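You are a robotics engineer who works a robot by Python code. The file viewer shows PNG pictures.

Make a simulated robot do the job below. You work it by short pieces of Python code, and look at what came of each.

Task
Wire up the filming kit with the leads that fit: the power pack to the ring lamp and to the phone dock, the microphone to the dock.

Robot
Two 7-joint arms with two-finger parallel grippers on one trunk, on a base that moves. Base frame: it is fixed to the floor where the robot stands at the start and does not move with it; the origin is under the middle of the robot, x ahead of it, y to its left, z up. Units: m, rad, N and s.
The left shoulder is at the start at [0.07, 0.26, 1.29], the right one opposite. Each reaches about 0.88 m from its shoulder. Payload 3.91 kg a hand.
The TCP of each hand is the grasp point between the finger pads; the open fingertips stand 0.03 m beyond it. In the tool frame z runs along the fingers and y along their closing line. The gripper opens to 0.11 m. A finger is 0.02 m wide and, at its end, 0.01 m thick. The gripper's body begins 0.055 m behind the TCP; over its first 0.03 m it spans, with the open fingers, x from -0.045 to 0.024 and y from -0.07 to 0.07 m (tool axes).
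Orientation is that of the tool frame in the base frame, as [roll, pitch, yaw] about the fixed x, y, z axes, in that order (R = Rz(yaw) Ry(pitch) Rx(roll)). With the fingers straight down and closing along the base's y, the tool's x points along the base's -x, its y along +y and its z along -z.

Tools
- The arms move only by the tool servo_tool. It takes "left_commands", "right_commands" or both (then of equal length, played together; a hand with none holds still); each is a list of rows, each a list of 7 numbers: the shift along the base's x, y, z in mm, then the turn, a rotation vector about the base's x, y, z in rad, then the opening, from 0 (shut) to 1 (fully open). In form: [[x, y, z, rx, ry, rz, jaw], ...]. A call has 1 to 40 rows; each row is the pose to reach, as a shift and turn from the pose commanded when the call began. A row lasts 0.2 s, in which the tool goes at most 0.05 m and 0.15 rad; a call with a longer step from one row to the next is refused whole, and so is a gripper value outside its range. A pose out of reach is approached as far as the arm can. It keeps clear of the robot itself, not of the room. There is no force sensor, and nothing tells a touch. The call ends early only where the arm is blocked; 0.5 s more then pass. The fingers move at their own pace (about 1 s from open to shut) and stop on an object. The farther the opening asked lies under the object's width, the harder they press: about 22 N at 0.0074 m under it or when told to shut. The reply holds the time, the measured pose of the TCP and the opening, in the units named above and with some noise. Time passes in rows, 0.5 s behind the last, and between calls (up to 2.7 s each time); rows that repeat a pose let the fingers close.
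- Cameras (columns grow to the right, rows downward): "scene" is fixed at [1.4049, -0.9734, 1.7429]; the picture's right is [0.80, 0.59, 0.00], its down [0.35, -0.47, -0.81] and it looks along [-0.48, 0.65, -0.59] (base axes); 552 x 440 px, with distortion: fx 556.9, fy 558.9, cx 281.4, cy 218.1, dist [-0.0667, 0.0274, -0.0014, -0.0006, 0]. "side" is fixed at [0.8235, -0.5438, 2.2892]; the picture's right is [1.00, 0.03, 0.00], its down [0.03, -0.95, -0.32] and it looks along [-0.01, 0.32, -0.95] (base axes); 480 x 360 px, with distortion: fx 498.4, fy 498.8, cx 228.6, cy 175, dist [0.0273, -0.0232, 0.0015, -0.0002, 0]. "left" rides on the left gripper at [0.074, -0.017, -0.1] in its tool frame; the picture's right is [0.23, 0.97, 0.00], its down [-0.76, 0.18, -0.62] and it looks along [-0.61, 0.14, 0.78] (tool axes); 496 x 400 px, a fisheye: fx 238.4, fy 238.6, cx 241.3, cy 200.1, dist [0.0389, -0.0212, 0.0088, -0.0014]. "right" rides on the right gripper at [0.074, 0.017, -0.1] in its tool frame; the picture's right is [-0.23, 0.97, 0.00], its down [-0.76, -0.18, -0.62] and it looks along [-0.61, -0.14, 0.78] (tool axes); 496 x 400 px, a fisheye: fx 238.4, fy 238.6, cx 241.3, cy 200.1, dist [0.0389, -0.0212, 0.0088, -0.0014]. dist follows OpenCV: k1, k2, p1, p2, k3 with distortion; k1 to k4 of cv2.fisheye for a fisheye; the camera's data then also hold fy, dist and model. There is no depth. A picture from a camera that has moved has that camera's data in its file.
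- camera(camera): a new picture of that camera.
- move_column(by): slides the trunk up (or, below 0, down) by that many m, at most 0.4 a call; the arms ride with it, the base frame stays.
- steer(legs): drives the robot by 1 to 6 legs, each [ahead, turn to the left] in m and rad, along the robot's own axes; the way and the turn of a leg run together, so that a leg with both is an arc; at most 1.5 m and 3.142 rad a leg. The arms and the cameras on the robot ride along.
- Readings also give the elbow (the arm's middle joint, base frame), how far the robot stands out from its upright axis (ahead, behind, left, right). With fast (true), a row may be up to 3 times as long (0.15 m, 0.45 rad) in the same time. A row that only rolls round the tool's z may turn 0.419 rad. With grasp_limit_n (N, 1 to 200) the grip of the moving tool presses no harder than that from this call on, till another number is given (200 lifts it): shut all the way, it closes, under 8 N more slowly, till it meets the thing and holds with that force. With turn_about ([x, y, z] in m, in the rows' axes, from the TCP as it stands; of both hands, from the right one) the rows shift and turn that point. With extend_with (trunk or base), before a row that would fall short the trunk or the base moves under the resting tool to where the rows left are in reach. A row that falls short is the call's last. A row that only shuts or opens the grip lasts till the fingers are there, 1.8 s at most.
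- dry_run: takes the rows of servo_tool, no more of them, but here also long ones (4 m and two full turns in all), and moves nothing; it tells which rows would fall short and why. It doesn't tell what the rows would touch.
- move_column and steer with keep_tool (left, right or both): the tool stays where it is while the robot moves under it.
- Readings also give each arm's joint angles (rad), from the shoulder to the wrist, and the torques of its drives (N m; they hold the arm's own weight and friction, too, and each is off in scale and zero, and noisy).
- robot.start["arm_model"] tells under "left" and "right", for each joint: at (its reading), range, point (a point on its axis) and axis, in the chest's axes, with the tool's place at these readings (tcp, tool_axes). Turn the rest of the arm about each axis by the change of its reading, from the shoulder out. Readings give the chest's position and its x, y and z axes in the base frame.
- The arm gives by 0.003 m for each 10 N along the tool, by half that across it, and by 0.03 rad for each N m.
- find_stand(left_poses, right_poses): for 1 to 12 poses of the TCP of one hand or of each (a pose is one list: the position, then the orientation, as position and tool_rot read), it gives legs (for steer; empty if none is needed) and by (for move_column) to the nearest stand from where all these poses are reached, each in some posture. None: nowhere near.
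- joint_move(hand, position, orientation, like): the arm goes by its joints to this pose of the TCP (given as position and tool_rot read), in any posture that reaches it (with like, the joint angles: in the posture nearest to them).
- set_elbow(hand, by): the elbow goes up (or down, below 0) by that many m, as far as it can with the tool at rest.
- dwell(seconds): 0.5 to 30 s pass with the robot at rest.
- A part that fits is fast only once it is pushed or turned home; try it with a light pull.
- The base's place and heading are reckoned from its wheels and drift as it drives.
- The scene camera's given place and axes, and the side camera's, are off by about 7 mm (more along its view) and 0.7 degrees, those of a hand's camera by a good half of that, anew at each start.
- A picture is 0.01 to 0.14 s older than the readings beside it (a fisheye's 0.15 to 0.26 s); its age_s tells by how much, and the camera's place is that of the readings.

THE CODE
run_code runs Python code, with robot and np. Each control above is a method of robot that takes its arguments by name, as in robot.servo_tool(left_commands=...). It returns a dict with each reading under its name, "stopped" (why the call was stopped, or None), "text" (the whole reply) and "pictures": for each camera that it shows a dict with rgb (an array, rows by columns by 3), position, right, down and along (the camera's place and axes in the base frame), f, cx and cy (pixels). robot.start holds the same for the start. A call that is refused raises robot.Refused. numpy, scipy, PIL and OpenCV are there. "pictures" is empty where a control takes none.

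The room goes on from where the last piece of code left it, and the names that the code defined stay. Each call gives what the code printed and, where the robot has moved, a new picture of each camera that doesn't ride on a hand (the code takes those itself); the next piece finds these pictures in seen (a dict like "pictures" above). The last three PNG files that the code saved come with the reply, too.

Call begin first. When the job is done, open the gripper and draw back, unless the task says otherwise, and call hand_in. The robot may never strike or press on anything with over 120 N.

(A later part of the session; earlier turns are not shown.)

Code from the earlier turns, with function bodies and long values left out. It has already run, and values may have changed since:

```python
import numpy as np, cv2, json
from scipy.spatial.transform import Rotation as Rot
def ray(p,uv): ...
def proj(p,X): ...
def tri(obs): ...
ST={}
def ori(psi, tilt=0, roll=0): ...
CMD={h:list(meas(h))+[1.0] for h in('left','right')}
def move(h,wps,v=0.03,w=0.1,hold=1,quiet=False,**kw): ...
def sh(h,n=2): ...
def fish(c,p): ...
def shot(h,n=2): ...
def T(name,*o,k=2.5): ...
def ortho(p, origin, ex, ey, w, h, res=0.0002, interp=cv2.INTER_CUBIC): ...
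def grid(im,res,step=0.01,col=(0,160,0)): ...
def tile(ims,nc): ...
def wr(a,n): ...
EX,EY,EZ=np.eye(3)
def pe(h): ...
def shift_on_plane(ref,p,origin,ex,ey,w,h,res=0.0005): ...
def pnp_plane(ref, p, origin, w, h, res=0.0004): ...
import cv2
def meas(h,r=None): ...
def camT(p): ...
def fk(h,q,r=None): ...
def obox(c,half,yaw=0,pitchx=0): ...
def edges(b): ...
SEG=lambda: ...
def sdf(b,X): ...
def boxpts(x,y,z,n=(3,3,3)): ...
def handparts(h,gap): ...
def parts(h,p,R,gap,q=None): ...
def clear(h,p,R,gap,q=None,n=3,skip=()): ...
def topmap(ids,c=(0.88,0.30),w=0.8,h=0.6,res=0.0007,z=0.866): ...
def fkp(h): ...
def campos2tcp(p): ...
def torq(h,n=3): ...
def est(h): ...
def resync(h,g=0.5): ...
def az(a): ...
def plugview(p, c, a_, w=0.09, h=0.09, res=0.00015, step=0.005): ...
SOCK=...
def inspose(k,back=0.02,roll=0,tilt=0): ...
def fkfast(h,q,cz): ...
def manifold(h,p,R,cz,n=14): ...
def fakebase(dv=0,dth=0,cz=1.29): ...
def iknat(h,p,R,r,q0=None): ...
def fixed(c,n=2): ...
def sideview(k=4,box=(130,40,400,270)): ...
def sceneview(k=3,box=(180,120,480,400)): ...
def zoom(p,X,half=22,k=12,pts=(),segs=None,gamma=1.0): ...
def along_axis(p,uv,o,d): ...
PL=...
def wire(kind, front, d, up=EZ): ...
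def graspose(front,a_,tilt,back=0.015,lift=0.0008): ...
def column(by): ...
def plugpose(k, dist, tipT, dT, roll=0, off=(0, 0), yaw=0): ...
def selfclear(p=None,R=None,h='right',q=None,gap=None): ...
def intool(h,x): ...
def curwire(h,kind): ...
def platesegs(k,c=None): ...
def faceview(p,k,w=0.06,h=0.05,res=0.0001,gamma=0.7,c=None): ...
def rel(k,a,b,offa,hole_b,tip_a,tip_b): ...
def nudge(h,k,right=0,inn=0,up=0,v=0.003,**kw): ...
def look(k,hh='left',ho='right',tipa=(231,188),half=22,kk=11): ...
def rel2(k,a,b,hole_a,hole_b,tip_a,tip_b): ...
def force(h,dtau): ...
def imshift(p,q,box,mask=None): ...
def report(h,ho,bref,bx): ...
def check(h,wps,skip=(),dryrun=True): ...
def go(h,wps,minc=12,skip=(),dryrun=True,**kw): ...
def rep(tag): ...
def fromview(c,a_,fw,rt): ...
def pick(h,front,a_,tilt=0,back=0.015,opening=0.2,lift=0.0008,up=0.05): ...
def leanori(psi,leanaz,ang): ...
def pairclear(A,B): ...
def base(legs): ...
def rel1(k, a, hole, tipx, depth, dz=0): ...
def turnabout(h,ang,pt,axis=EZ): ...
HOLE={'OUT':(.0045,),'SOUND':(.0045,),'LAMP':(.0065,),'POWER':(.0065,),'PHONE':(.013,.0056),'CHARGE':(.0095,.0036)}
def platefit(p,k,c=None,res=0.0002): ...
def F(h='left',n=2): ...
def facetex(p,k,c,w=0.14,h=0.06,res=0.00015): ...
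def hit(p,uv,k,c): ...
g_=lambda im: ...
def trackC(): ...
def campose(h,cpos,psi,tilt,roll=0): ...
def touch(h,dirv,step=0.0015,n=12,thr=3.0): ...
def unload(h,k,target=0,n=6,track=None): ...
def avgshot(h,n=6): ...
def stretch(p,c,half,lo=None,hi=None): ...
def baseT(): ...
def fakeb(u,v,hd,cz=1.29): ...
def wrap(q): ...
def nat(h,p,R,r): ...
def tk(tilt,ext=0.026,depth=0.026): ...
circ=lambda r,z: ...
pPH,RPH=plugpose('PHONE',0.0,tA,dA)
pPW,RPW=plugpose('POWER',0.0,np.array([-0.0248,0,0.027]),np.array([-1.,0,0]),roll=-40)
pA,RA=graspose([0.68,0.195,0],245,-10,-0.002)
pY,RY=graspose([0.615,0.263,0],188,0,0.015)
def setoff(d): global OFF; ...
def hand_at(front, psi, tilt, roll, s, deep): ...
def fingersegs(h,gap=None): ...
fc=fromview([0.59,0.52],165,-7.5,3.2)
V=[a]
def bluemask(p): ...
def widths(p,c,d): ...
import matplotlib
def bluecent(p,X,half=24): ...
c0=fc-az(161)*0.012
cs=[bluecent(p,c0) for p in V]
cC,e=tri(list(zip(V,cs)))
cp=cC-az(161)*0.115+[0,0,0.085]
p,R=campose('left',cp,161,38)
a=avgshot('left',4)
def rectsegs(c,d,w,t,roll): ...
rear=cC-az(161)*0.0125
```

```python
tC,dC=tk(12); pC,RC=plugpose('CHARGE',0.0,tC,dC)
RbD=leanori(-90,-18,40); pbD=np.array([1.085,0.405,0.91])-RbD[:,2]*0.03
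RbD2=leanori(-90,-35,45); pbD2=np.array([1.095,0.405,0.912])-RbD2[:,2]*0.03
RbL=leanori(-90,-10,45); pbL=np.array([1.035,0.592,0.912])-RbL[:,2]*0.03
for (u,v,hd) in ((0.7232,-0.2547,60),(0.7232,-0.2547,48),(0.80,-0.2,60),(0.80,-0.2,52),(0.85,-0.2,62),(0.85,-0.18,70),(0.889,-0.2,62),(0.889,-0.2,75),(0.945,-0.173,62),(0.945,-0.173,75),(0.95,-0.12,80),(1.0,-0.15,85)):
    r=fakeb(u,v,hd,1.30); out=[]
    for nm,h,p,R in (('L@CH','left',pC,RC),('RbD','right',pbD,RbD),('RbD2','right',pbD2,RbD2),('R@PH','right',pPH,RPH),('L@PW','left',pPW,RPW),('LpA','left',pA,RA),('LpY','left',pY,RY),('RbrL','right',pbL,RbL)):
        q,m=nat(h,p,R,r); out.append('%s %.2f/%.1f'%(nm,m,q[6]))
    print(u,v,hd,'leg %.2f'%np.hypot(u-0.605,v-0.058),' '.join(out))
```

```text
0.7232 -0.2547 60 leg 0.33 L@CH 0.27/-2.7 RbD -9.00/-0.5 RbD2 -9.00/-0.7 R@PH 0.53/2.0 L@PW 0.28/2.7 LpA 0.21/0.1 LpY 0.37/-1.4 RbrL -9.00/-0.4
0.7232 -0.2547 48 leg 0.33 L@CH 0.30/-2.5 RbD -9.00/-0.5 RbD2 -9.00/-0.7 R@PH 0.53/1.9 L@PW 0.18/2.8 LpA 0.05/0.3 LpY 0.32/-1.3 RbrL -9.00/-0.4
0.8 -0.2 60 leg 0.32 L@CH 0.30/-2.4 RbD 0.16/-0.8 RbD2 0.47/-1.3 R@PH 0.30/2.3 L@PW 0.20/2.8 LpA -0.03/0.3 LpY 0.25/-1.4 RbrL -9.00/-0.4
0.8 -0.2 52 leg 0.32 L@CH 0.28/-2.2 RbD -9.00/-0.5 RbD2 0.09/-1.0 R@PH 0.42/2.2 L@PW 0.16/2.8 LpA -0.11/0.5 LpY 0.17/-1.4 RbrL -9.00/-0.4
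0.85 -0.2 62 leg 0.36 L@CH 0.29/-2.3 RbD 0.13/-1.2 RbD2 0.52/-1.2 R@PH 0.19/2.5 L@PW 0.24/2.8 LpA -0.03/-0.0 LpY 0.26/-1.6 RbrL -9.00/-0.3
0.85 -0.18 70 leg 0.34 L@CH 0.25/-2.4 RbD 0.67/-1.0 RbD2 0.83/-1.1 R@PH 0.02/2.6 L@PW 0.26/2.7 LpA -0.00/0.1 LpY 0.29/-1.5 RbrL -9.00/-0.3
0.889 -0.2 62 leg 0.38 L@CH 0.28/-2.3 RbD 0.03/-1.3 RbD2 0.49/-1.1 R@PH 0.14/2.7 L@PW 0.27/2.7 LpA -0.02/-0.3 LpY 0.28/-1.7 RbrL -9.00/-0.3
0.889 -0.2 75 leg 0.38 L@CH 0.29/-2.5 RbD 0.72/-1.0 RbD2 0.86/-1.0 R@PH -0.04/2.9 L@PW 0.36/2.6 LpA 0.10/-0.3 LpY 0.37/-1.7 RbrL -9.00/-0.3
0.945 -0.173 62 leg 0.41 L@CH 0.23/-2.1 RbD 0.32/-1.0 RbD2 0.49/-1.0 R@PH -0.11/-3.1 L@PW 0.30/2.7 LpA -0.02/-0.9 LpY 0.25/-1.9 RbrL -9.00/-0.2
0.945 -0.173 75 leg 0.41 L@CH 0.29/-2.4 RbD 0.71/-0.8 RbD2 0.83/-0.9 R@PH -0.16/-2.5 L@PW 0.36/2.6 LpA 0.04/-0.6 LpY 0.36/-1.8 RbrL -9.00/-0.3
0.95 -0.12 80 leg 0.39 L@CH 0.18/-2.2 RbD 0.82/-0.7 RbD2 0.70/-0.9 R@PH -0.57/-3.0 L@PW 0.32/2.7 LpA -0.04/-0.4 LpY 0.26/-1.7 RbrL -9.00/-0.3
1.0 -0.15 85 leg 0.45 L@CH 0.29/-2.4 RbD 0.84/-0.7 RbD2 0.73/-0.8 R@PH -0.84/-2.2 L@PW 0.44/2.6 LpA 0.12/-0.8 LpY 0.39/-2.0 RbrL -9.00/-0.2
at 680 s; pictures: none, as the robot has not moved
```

```python
PL['C'].update(bw=0.012,bt=0.0065)
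front=cC+az(160)*0.0125
pg,Rg=graspose(front,160,5,0.017)
go('left',[(pg+[0,0,0.04],ori(160,20),0.25),(pg+[0,0,0.025],Rg)],v=0.012,minc=10)
resync('left'); move('left',[(pg+[0,0,0.02],)],v=0.005)
a=avgshot('left',3)
c=front.copy(); c[2]=0.868
wr(tile([plugview(p,c-az(160)*0.0125,160,0.05,0.07,0.000125) for p in (V[0],V[1],a)],3),'a.png')
```

```text
check [(25, 'finger', 'table'), (47, 'body', 'wall'), (64, 'finger', 'upstand'), (64, 'j6', 'wall')] ikerr 0.0000 q_end [ 1.44  0.52 -2.23  0.77 -0.99  0.33 -2.57]
   dry: every row is in reach
left at [0.6163 0.5118 0.9163] err mm [-0.6 -1.4 -0.8] deg [-0.14  0.22  0.17] gap 0.0272 q [1.445, 0.525, -2.234, 0.78, -0.997, 0.33, -2.564] t 681.4
left at [0.6179 0.5145 0.9106] err mm [ 1.1  1.2 -1.5] deg [-0.14  0.22  0.17] gap 0.0272 q [1.431, 0.511, -2.241, 0.75, -0.988, 0.342, -2.569] t 682.0
at 682 s; pictures: scene, side, a.png
```

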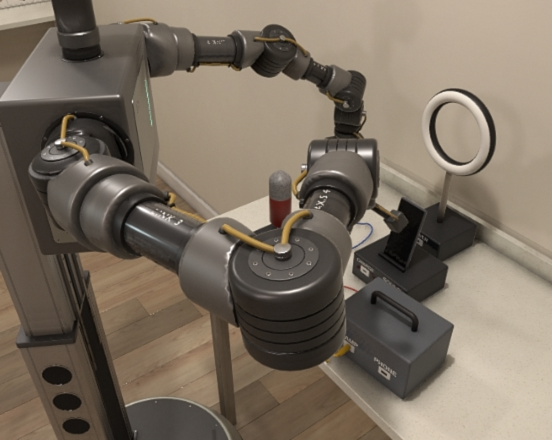

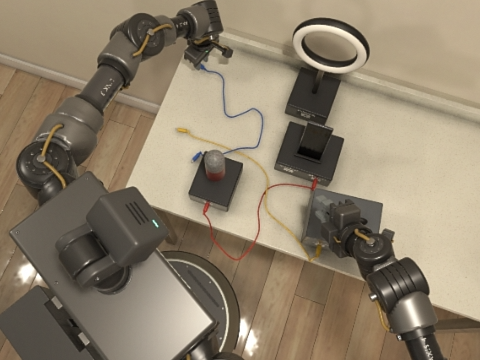

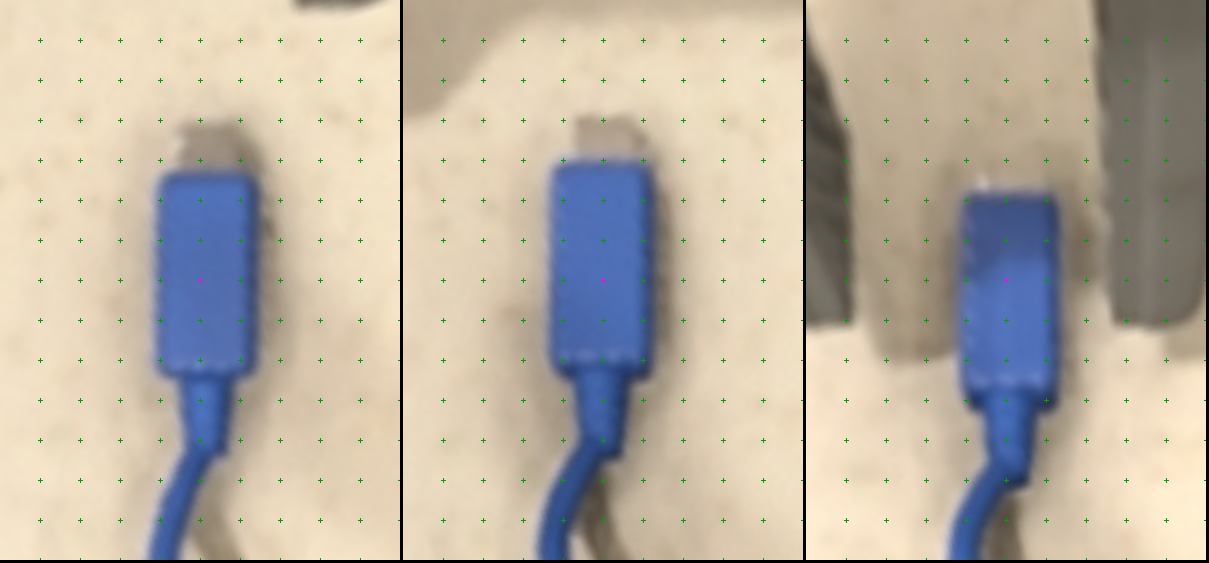

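```python
pgm,Rg,c=pick('left',front,160,5,0.0175,0.2,0.0008,0.05)
print(pgm,ST['left_finger_gap'])
```

```text
at [0.6176 0.5136 0.8921] aim [0.6173 0.5131 0.8921]
left at [0.6178 0.5136 0.8915] err mm [ 0.5  0.5 -0.6] deg [-0.14  0.22  0.17] gap 0.012 q [1.381, 0.473, -2.26, 0.667, -0.955, 0.38, -2.576] t 686.6
left at [0.6198 0.5138 0.9418] err mm [ 2.5  0.7 -0.3] deg [-0.14  0.22  0.17] gap 0.012 q [1.503, 0.548, -2.229, 0.846, -1.037, 0.316, -2.553] t 688.5
[0.6182 0.5138 0.8922] 0.012
at 689 s; pictures: scene, side, a.png
```

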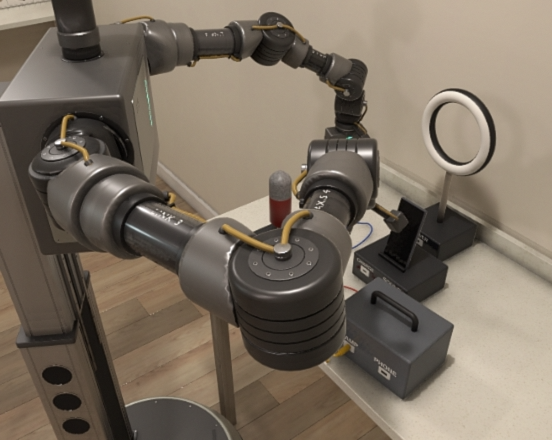

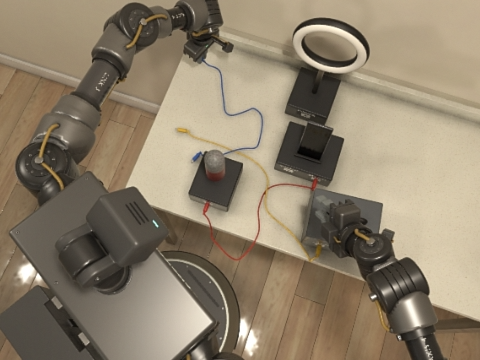

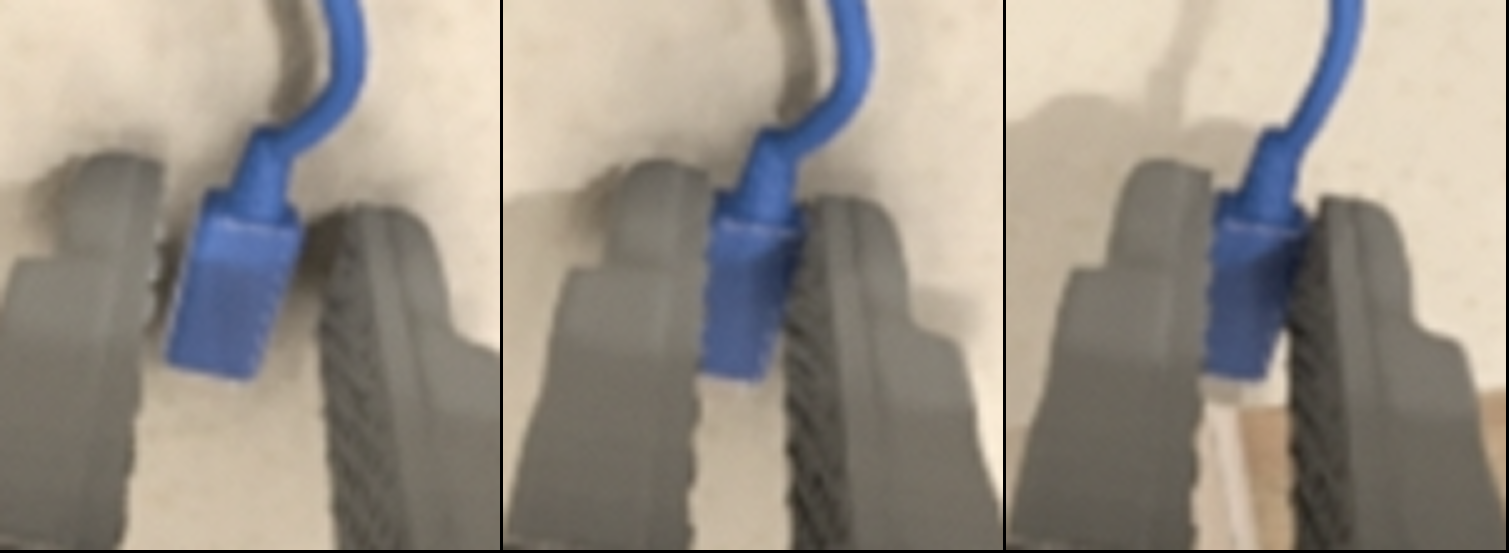

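```python
tip=front+az(160)*0.0065; tip[2]=0.8638
tipT=Rg.T@(tip-pgm); tipT[1]=0; dT=Rg.T@az(160); dT[1]=0; print(tipT,dT)
go('right',[([1.19,-0.02,1.16],ori(180,25),0.9)],v=0.03)
wp=[([0.66,0.49,1.02],ori(155,5)),([0.78,0.40,1.08],ori(140,5)),([0.88,0.28,1.10],ori(120,5))]
go('left',wp,v=0.02)
a=sh('left'); wr(a['rgb'],'a.png'); wr(sideview(),'b.png')
```

```text
[-0.0243  0.      0.0306] [-0.9962  0.      0.0872]
check [(160, 'finger', 'handle'), (165, 'finger', 'pack'), (217, 'body', 'handle'), (233, 'body', 'pack')] ikerr 0.0000 q_end [ 1.87  0.95 -1.82  1.98 -1.26  0.53  0.58]
   dry: every row is in reach
right at [ 1.1903 -0.0195  1.158 ] err mm [ 0.3  0.5 -2. ] deg [-0.03  0.32 -0.  ] gap 0.0994 q [1.847, 0.946, -1.794, 1.977, -1.271, 0.527, 0.578] t 691.3
check [(52, 'body', 'wall'), (57, 'body', 'micbody'), (66, 'finger', 'table'), (69, 'j6', 'wall')] ikerr 0.0000 q_end [ 1.83  0.22 -1.98  1.64 -1.27  0.17 -2.27]
   dry: every row is in reach
left at [0.8796 0.2815 1.1013] err mm [-0.4  1.5  1.3] deg [0.27 0.19 0.34] gap 0.012 q [1.841, 0.211, -1.993, 1.639, -1.262, 0.18, -2.26] t 696.2
at 697 s; pictures: scene, side, a.png, b.png
```

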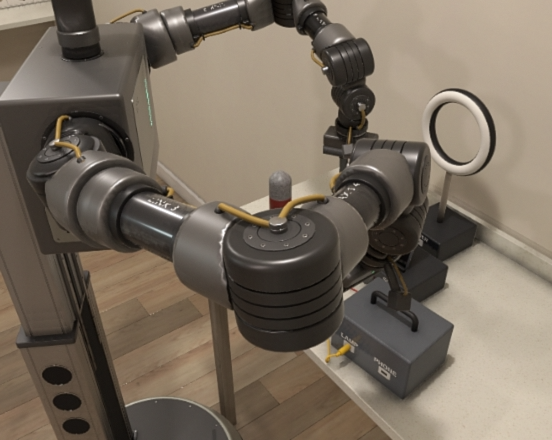

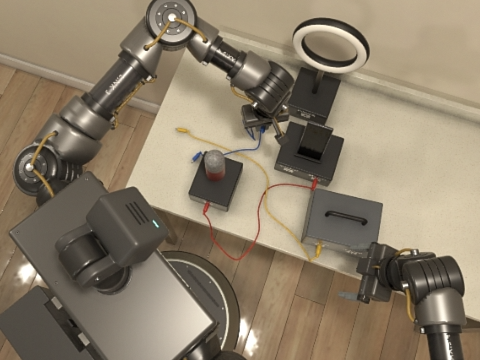

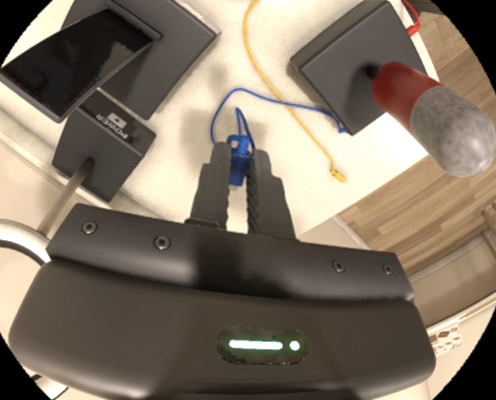

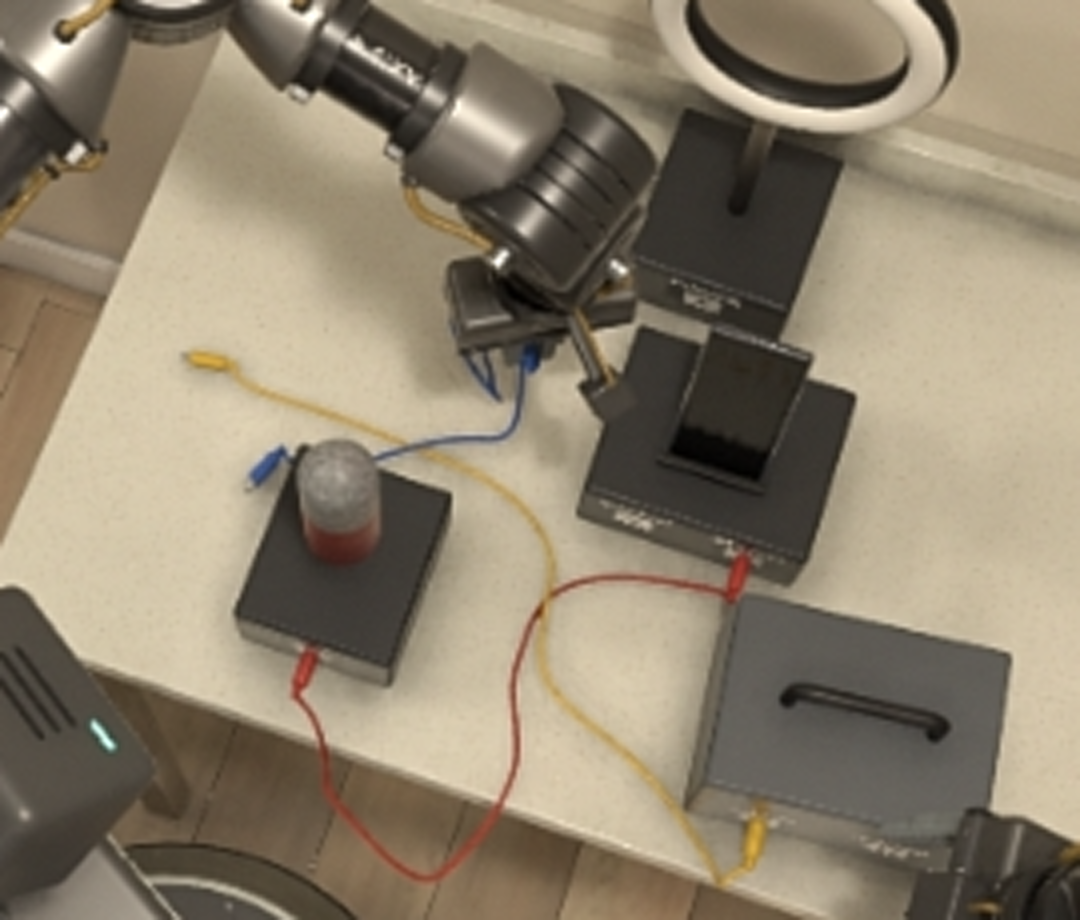

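```python
go('left',[([0.925,0.20,1.08],ori(105,5)),([0.955,0.135,1.05],ori(95,5))],v=0.02)
pm,Rm=meas('left'); tipw=est('left')+Rm@tipT; print(tipw)
p,R=campose('right',tipw+np.array([0.19,-0.005,0.05]),180,45); print(p)
print(check('right',[(p+[0.02,0,0.04],R,1.0),(p,R)]))
```

```text
check [(41, 'body', 'micbody'), (83, 'finger', 'micbody'), (88, 'body', 'phone'), (98, 'flange', 'micbody')] ikerr 0.0000 q_end [ 1.75 -0.1  -1.96  1.72 -1.2   0.06 -2.3 ]
   dry: every row is in reach
left at [0.9566 0.1359 1.0497] err mm [ 1.6  0.9 -0.3] deg [0.03 0.15 0.43] gap 0.012 q [1.761, -0.108, -1.977, 1.71, -1.192, 0.072, -2.297] t 699.1
[0.9548 0.1626 1.0213]
[1.0218 0.1746 1.0529]
check [(7, 'left body', 'right finger'), (9, 'left body', 'right body'), (43, 'cam', 'handle'), (72, 'finger', 'phone')] ikerr 0.0000 q_end [ 1.47  0.37 -1.74  1.38 -0.92  0.62  0.62]
   dry: every row is in reach
7
at 699 s; pictures: scene, side
```

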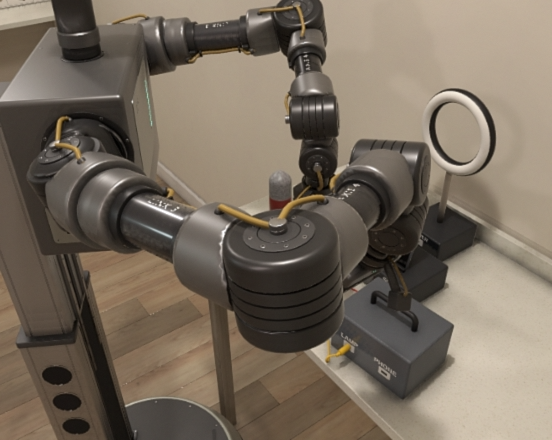

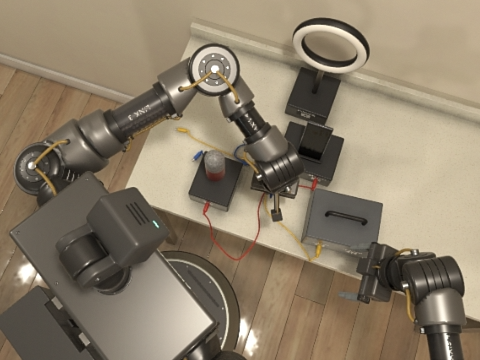

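```python
p,R=campose('right',tipw+np.array([0.215,-0.01,0.05]),180,35); print(p)
go('right',[(p+[0.03,0,0.04],R,1.0),(p,R)],minc=18,v=0.025)
a=sh('left'); b=avgshot('right',4)
def plugsegs(h,key,tipT,dT,roll=0):
    R=meas(h)[1]; t=est(h)+R@tipT; d=R@dT; w=R[:,1]; n=np.cross(d,w); P=PL[key]; r=np.radians(roll); w,n=w*np.cos(r)+n*np.sin(r),n*np.cos(r)-w*np.sin(r); M=np.c_[d,w,n]
    return edges((t-d*P['Lp']/2,M,np.array([P['Lp'],P['pw'],P['pt']])/2))+edges((t-d*(P['Lp']+P['Lb']/2),M,np.array([P['Lb'],P['bw'],P['bt']])/2))
PL['C']['Lb']=0.024
S=plugsegs('left','C',tipT,dT); cen=tipw-az(95)*0.018
wr(tile([zoom(b,cen,30,10,gamma=.8),zoom(b,cen,30,10,segs=S,gamma=.8),zoom(a,(238,168),30,10,gamma=.8),zoom(a,(238,168),30,10,segs=S,gamma=.8)],2),'a.png'); wr(b['rgb'],'b.png')
```

```text
[1.0518 0.1696 1.0318]
check [(18, 'left body', 'right body'), (43, 'finger', 'pack'), (45, 'cam', 'handle'), (57, 'finger', 'handle')] ikerr 0.0000 q_end [ 1.5   0.37 -1.8   1.39 -0.98  0.51  0.59]
   dry: every row is in reach
right at [1.0519 0.1697 1.0307] err mm [ 0.1  0.1 -1.1] deg [ 0.07  0.01 -0.01] gap 0.11 q [1.506, 0.367, -1.805, 1.386, -0.984, 0.513, 0.59] t 702.1
zoom pic 232 x0,y0,k 249 176 10
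zoom pic 232 x0,y0,k 249 176 10
zoom pic 228 x0,y0,k 208 138 10
zoom pic 228 x0,y0,k 208 138 10
at 703 s; pictures: scene, side, a.png, b.png
```

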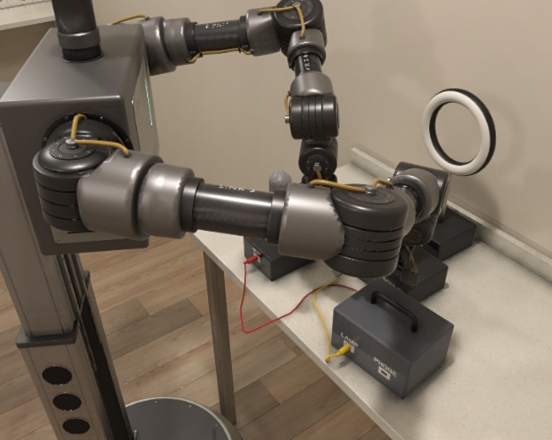

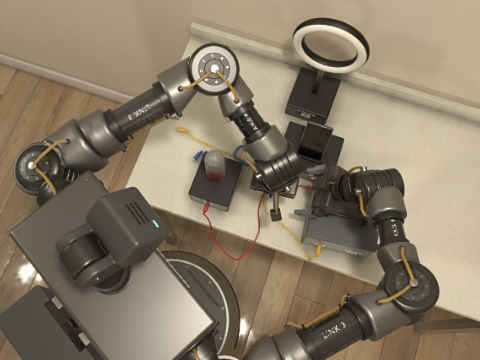

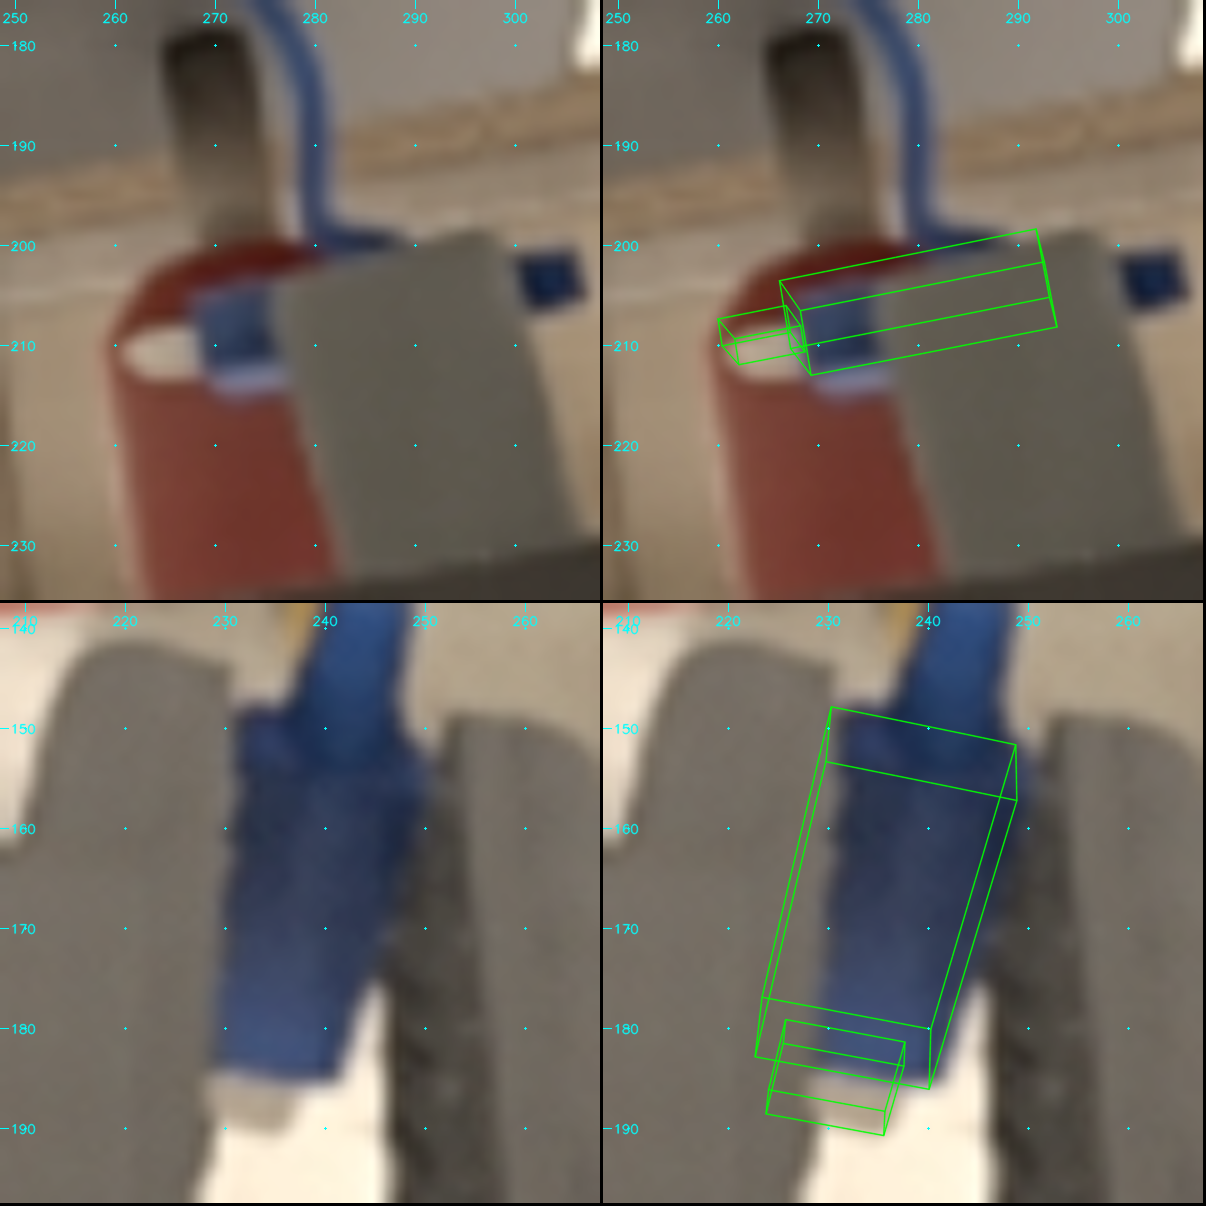

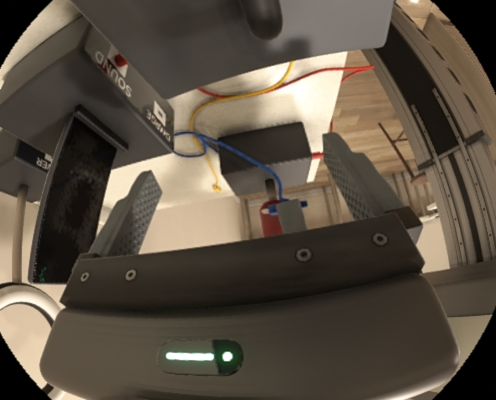

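```python
tipT=tipT+np.array([0,0,-0.0005])
p,R=campose('right',[1.225,0.20,1.085],172,22); print(p)
go('right',[(p+[0,0,0.02],R,0.9),(p,R)],minc=15,v=0.02)
pc,Rc=plugpose('CHARGE',0.02,tipT,dT)
go('left',[(pc+[-0.01,-0.075,0.07],Rc),(pc+[0,-0.06,0.01],),(pc+[0,-0.02,0],),(pc,)],v=0.015,minc=12)
a=avgshot('left',3); b=avgshot('right',3)
print(platefit(a,'CHARGE'),platefit(b,'CHARGE'))
def socksegs(k,c=None):
    c=SOCK[k][0] if c is None else c; d=az(SOCK[k][1]); hl=HOLE[k]; hl=hl if len(hl)==2 else hl*2
    return rectsegs(c,d,0.028,0.018,0)+rectsegs(c,d,hl[0],hl[1],0)
S=plugsegs('left','C',tipT,dT)+socksegs('CHARGE'); cen=SOCK['CHARGE'][0]-az(90)*0.012
wr(tile([zoom(b,cen,24,12,gamma=.7),zoom(b,cen,24,12,segs=S,gamma=.7),zoom(a,(233,197),24,12,gamma=.7),zoom(a,(233,197),24,12,segs=S,gamma=.7)],2),'a.png'); wr(tile([a['rgb'],b['rgb']],2),'b.png')
```

```text
[1.1223 0.2316 1.02  ]
check [(14, 'finger', 'handle'), (19, 'finger', 'pack'), (27, 'left body', 'right body'), (45, 'finger', 'phone')] ikerr 0.0000 q_end [ 1.57  0.2  -1.96  1.   -1.04  0.55  0.54]
   dry: every row is in reach
Traceback (most recent call last):
  File "code142", line 4, in <module>
    go('right',[(p+[0,0,0.02],R,0.9),(p,R)],minc=15,v=0.02)
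    ~~^^^^^^^^^^^^^^^^^^^^^^^^^^^^^^^^^^^^^^^^^^^^^^^^^^^^^
  File "code75", line 15, in go
    if c_<minc: raise RuntimeError('not moved: clearance %s'%c_)
                ^^^^^^^^^^^^^^^^^^^^^^^^^^^^^^^^^^^^^^^^^^^^^^^^
RuntimeError: not moved: clearance 14
at 703 s; pictures: scene, side
```

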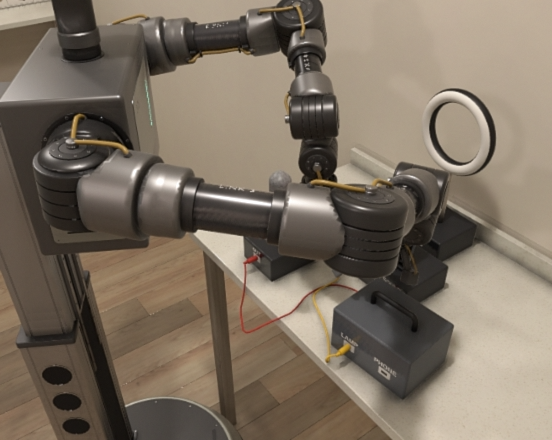

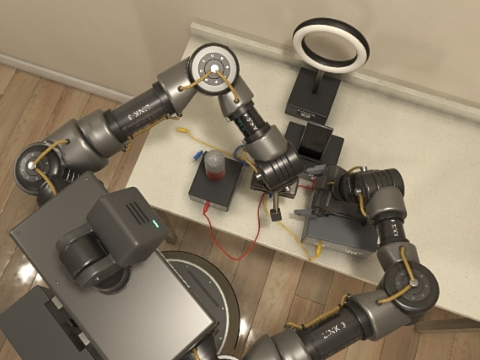

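```python
p,R=campose('right',[1.225,0.205,1.095],172,22); print(p)
go('right',[(CMD['right'][0]+[0.01,0.01,0.01],None,0.6),(p+[0,0,0.02],R),(p,R)],minc=15,v=0.015)
pc,Rc=plugpose('CHARGE',0.02,tipT,dT)
go('left',[(pc+[-0.01,-0.075,0.07],Rc),(pc+[0,-0.06,0.01],),(pc+[0,-0.02,0],),(pc,)],v=0.015,minc=12)
a=avgshot('left',3); b=avgshot('right',3)
print(platefit(a,'CHARGE'),platefit(b,'CHARGE'))
def socksegs(k,c=None):
    c=SOCK[k][0] if c is None else c; d=az(SOCK[k][1]); hl=HOLE[k]; hl=hl if len(hl)==2 else hl*2
    return rectsegs(c,d,0.028,0.018,0)+rectsegs(c,d,hl[0],hl[1],0)
S=plugsegs('left','C',tipT,dT)+socksegs('CHARGE'); cen=SOCK['CHARGE'][0]-az(90)*0.012
wr(tile([zoom(b,cen,24,12,gamma=.7),zoom(b,cen,24,12,segs=S,gamma=.7),zoom(a,(233,197),24,12,gamma=.7),zoom(a,(233,197),24,12,segs=S,gamma=.7)],2),'a.png'); wr(tile([a['rgb'],b['rgb']],2),'b.png')
```

```text
[1.1223 0.2366 1.03  ]
check [(29, 'finger', 'pack'), (30, 'finger', 'handle'), (30, 'left body', 'right body'), (54, 'finger', 'phone')] ikerr 0.0000 q_end [ 1.59  0.18 -1.97  0.98 -1.04  0.57  0.54]
   dry: every row is in reach
right at [1.122  0.2361 1.0304] err mm [-0.4 -0.5  0.4] deg [-0.02  0.12  0.09] gap 0.0656 q [1.58, 0.185, -1.951, 0.977, -1.065, 0.559, 0.52] t 704.9
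check [(23, 'body', 'pack'), (35, 'finger', 'dock'), (38, 'finger', 'table'), (46, 'right body', 'left j6')] ikerr 0.0000 q_end [ 1.54 -0.15 -2.2   1.28 -1.    0.06 -2.71]
   dry: every row is in reach
left at [0.9811 0.2087 0.9312] err mm [1.3 0.6 1.3] deg [0.27 0.38 0.4 ] gap 0.012 q [1.541, -0.154, -2.199, 1.271, -1.002, 0.066, -2.714] t 708.3
(array([222.8572, 204.4523]), (np.float64(1.8), np.float64(-0.2)), 0.62) (array([253.8065, 160.6034]), (np.float64(-6.4), np.float64(-10.4)), 0.44)
zoom pic 238 x0,y0,k 238 137 12
zoom pic 238 x0,y0,k 238 137 12
zoom pic 235 x0,y0,k 209 173 12
zoom pic 235 x0,y0,k 209 173 12
at 708 s; pictures: scene, side, a.png, b.png
```

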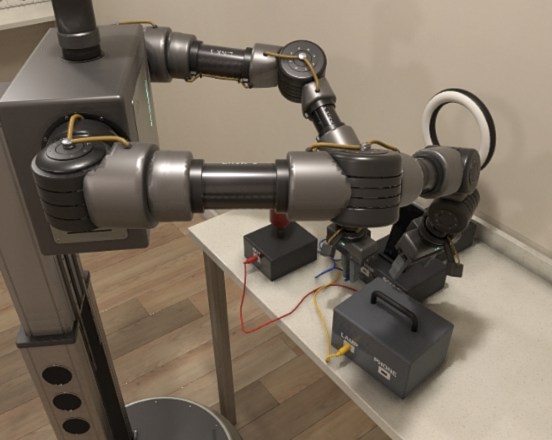

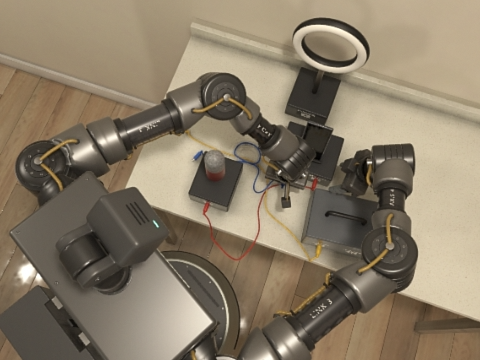

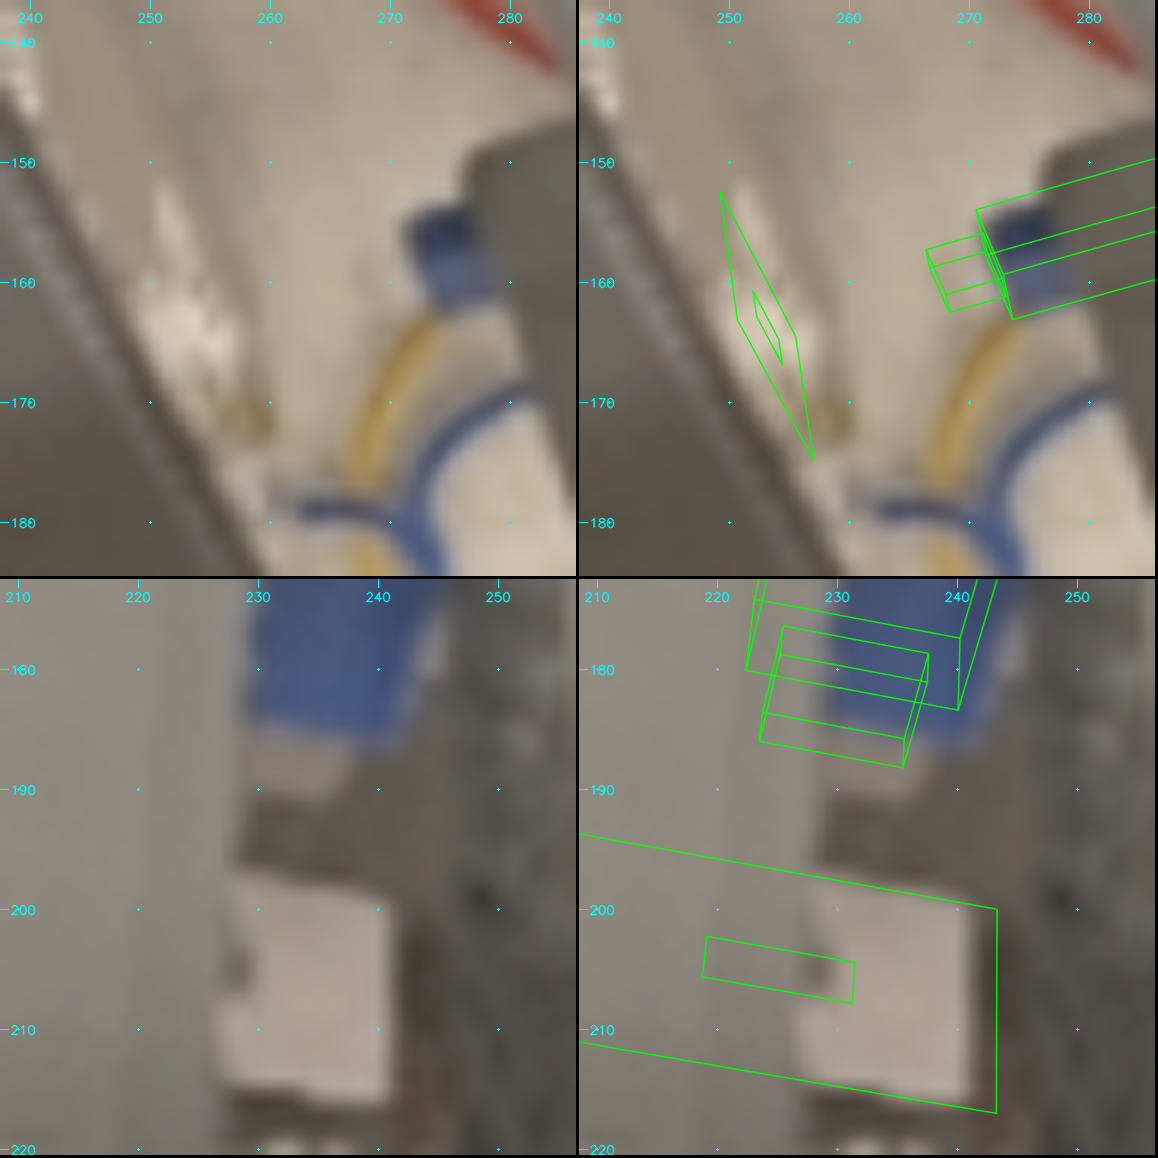

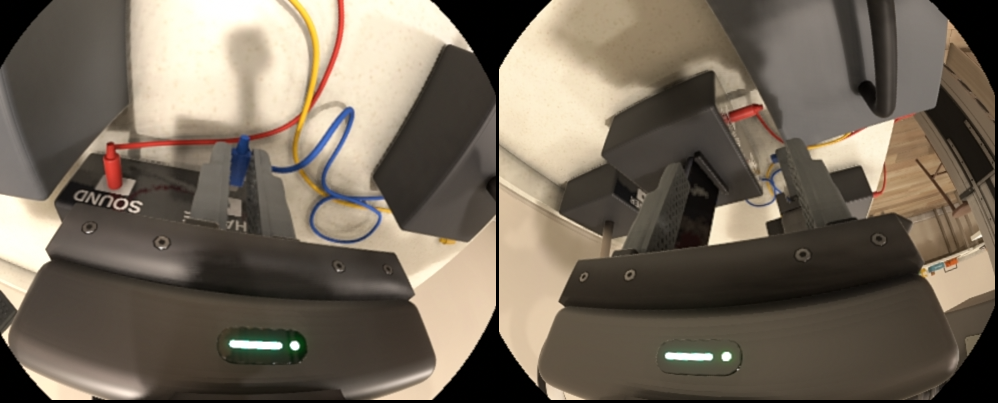

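```python
def offs(k,a,hole,tipx,h,tipT,dist):
    # tip from its pixel and known range; hole ray cut with the face plane 'dist' ahead of the tip
    c,a_=SOCK[k]; d=az(a_); sy=0.017 if h=='right' else -0.017
    rng=np.linalg.norm(tipT-np.array([0.074,sy,-0.1])); r1=ray(a,tipx); r1/=np.linalg.norm(r1); Tp=r1*rng
    r2=ray(a,hole); H=r2*((Tp@d+dist)/(r2@d)); e=(Tp-H)*1000
    print('dist %.1f: tip-hole right %.2f up %.2f'%(dist*1000,e@az(a_-90),e[2]),'hole',a['position']+H); return e@az(a_-90),e[2]
for d_ in (0.018,0.02,0.022): offs('CHARGE',a,(222.9,204.4),(231.2,188.6),'left',tipT,d_)
print(Rot.from_matrix(meas('left')[1]@Rc.T).as_rotvec(degrees=True))
```

```text
dist 18.0: tip-hole right -2.57 up 1.57 hole [0.9817 0.2534 0.9032]
dist 20.0: tip-hole right -2.33 up 3.59 hole [0.9815 0.2554 0.9012]
dist 22.0: tip-hole right -2.09 up 5.60 hole [0.9813 0.2574 0.8992]
[0.27   0.3771 0.4042]
at 708 s; pictures: none, as the robot has not moved
```

```python
Q=Rot.from_rotvec(-np.radians([0.27,0.38,0.4])).as_matrix()
p0,R0,_=CMD['left']; tp=p0+R0@tipT; R1=Q@R0
move('left',[(tp-R1@tipT+np.array([0.0022,0.012,-0.001]),R1)],v=0.003)
tq0=torq('left',3)
def two(k,ca,cb,half=20,kk=15,n=3,hh='left',ho='right',g=.7):
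    a=avgshot(hh,n); b=avgshot(ho,n); wr(tile([zoom(stretch(a,ca,12,hi=np.percentile(a['rgbf'][int(ca[1])-12:int(ca[1])+12,int(ca[0])-12:int(ca[0])+12],99.5)),ca,half,kk,gamma=.9),zoom(b,cb,half,kk,gamma=g)],2),'a.png'); return a,b
a,b=two('CHARGE',(234,192),(260,162))
print(platefit(a,'CHARGE'))
```

```text
left at [0.9811 0.2219 0.93  ] err mm [-0.6  1.6  1. ] deg [0.2  0.35 0.37] gap 0.012 q [1.541, -0.147, -2.21, 1.236, -0.984, 0.087, -2.754] t 709.7
zoom pic 241 x0,y0,k 214 172 15
zoom pic 244 x0,y0,k 240 142 15
(array([228.0901, 194.5769]), (np.float64(3.0), np.float64(-2.0)), 0.5)
at 711 s; pictures: scene, side, a.png
```

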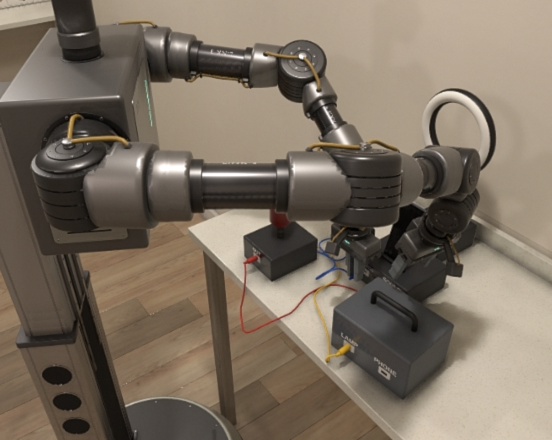

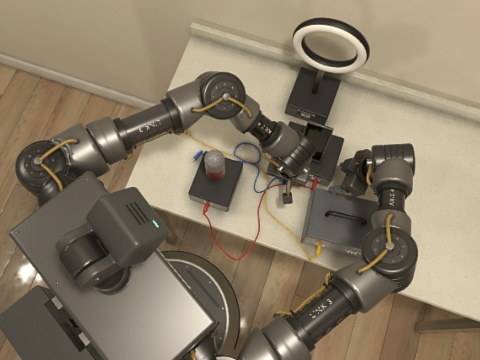

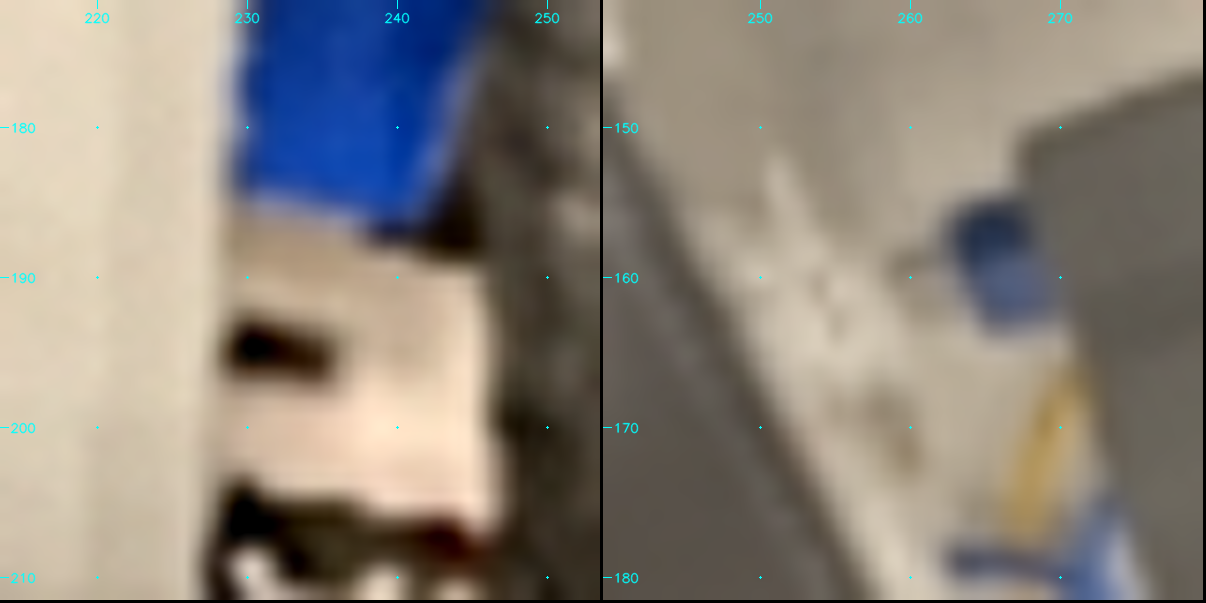

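```python
for d_ in (0.0045,0.0055,0.0065): offs('CHARGE',a,(229.2,194.4),(231.2,188.6),'left',tipT,d_)
# body front centre in both views against the hole
rel2('CHARGE',a,b,(229.2,194.4),(254.7,161.8),(232.9,181.6),(263.8,160.2))
```

```text
dist 4.5: tip-hole right -0.45 up -1.22 hole [0.9827 0.25   0.905 ]
dist 5.5: tip-hole right -0.32 up -0.10 hole [0.9825 0.251  0.9039]
dist 6.5: tip-hole right -0.18 up 1.01 hole [0.9824 0.252  0.9028]
hole [0.9825 0.2522 0.902 ] [0.62, 0.3] tip [0.9823 0.2397 0.903 ] [0.14, 0.05] 
 tip-hole: right -0.22, in -12.53, up 1.08
at 711 s; pictures: none, as the robot has not moved
```

```python
nudge('left','CHARGE',0.2,4.0,-0.6,v=0.002); tq0=torq('left',3)
b0=avgshot('right',3)
BD=(150,60,262,128); BP=(300,40,440,110)
def dockshift(n=1):
    b=avgshot('right',n); return (imshift(b0,b,BD)[:2]).round(2),(imshift(b0,b,BP)[:2]).round(2)
for i in range(5):
    nudge('left','CHARGE',0,1.2,0,v=0.002,quiet=True); f=F(); print(i,f,(fkp('left')*1000).round(1),(CMD['left'][0]*1000).round(1),dockshift())
    if f[1]>4.2: break
a,b=two('CHARGE',(234,190),(258,162))
```

```text
left at [0.9824 0.225  0.9288] err mm [0.5 0.8 0.4] deg [0.2  0.35 0.25] gap 0.012 q [1.539, -0.145, -2.213, 1.227, -0.983, 0.093, -2.763] t 712.2
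0 [ 0.   0.1 -0.9] [983.2 225.  928.4] [981.8 225.4 928.4] (array([-0.05, -0.03]), array([-0.09, -0.05]))
1 [-0.3  1.3  1.9] [982.  225.3 928.2] [981.8 226.6 928.4] (array([0.05, 0.08]), array([0.09, 0.11]))
2 [0.2 2.8 2.6] [983.  226.  928.4] [981.8 227.8 928.4] (array([-0.14,  0.11]), array([-0.29,  0.09]))
3 [ 1.3  4.5 -0.3] [984.1 225.9 928.3] [981.8 229.  928.4] (array([-0.53, -0.08]), array([-1.03, -0.21]))
zoom pic 254 x0,y0,k 214 170 15
zoom pic 257 x0,y0,k 238 142 15
at 720 s; pictures: scene, side, a.png
```

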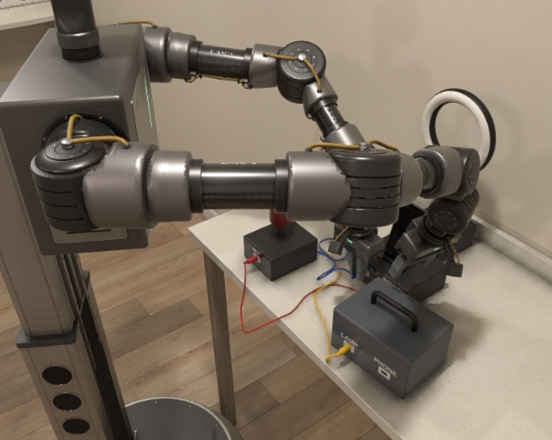

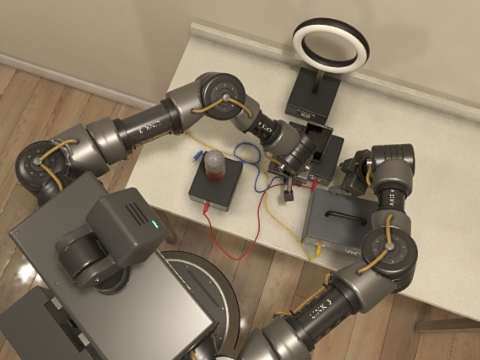

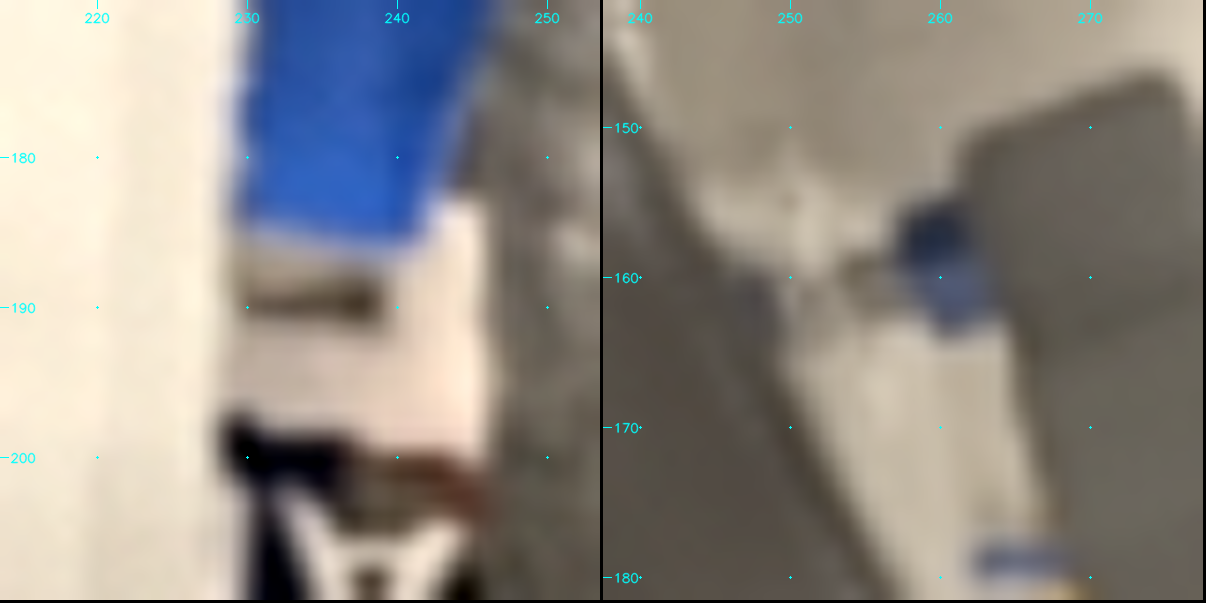

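```python
nudge('left','CHARGE',-1.0,-0.6,0,v=0.001,quiet=True); print(F(),(fkp('left')*1000).round(1))
nudge('left','CHARGE',0,1.0,0,v=0.001,quiet=True); print(F(),(fkp('left')*1000).round(1),dockshift())
a,b=two('CHARGE',(234,190),(258,162))
```

```text
[-1.4  2.3  0.2] [984.  227.  927.5]
[-1.6  4.3 -0.8] [982.6 229.8 928.2] (array([-0.44,  0.18]), array([-0.98,  0.23]))
zoom pic 261 x0,y0,k 214 170 15
zoom pic 264 x0,y0,k 238 142 15
at 723 s; pictures: scene, side, a.png
```

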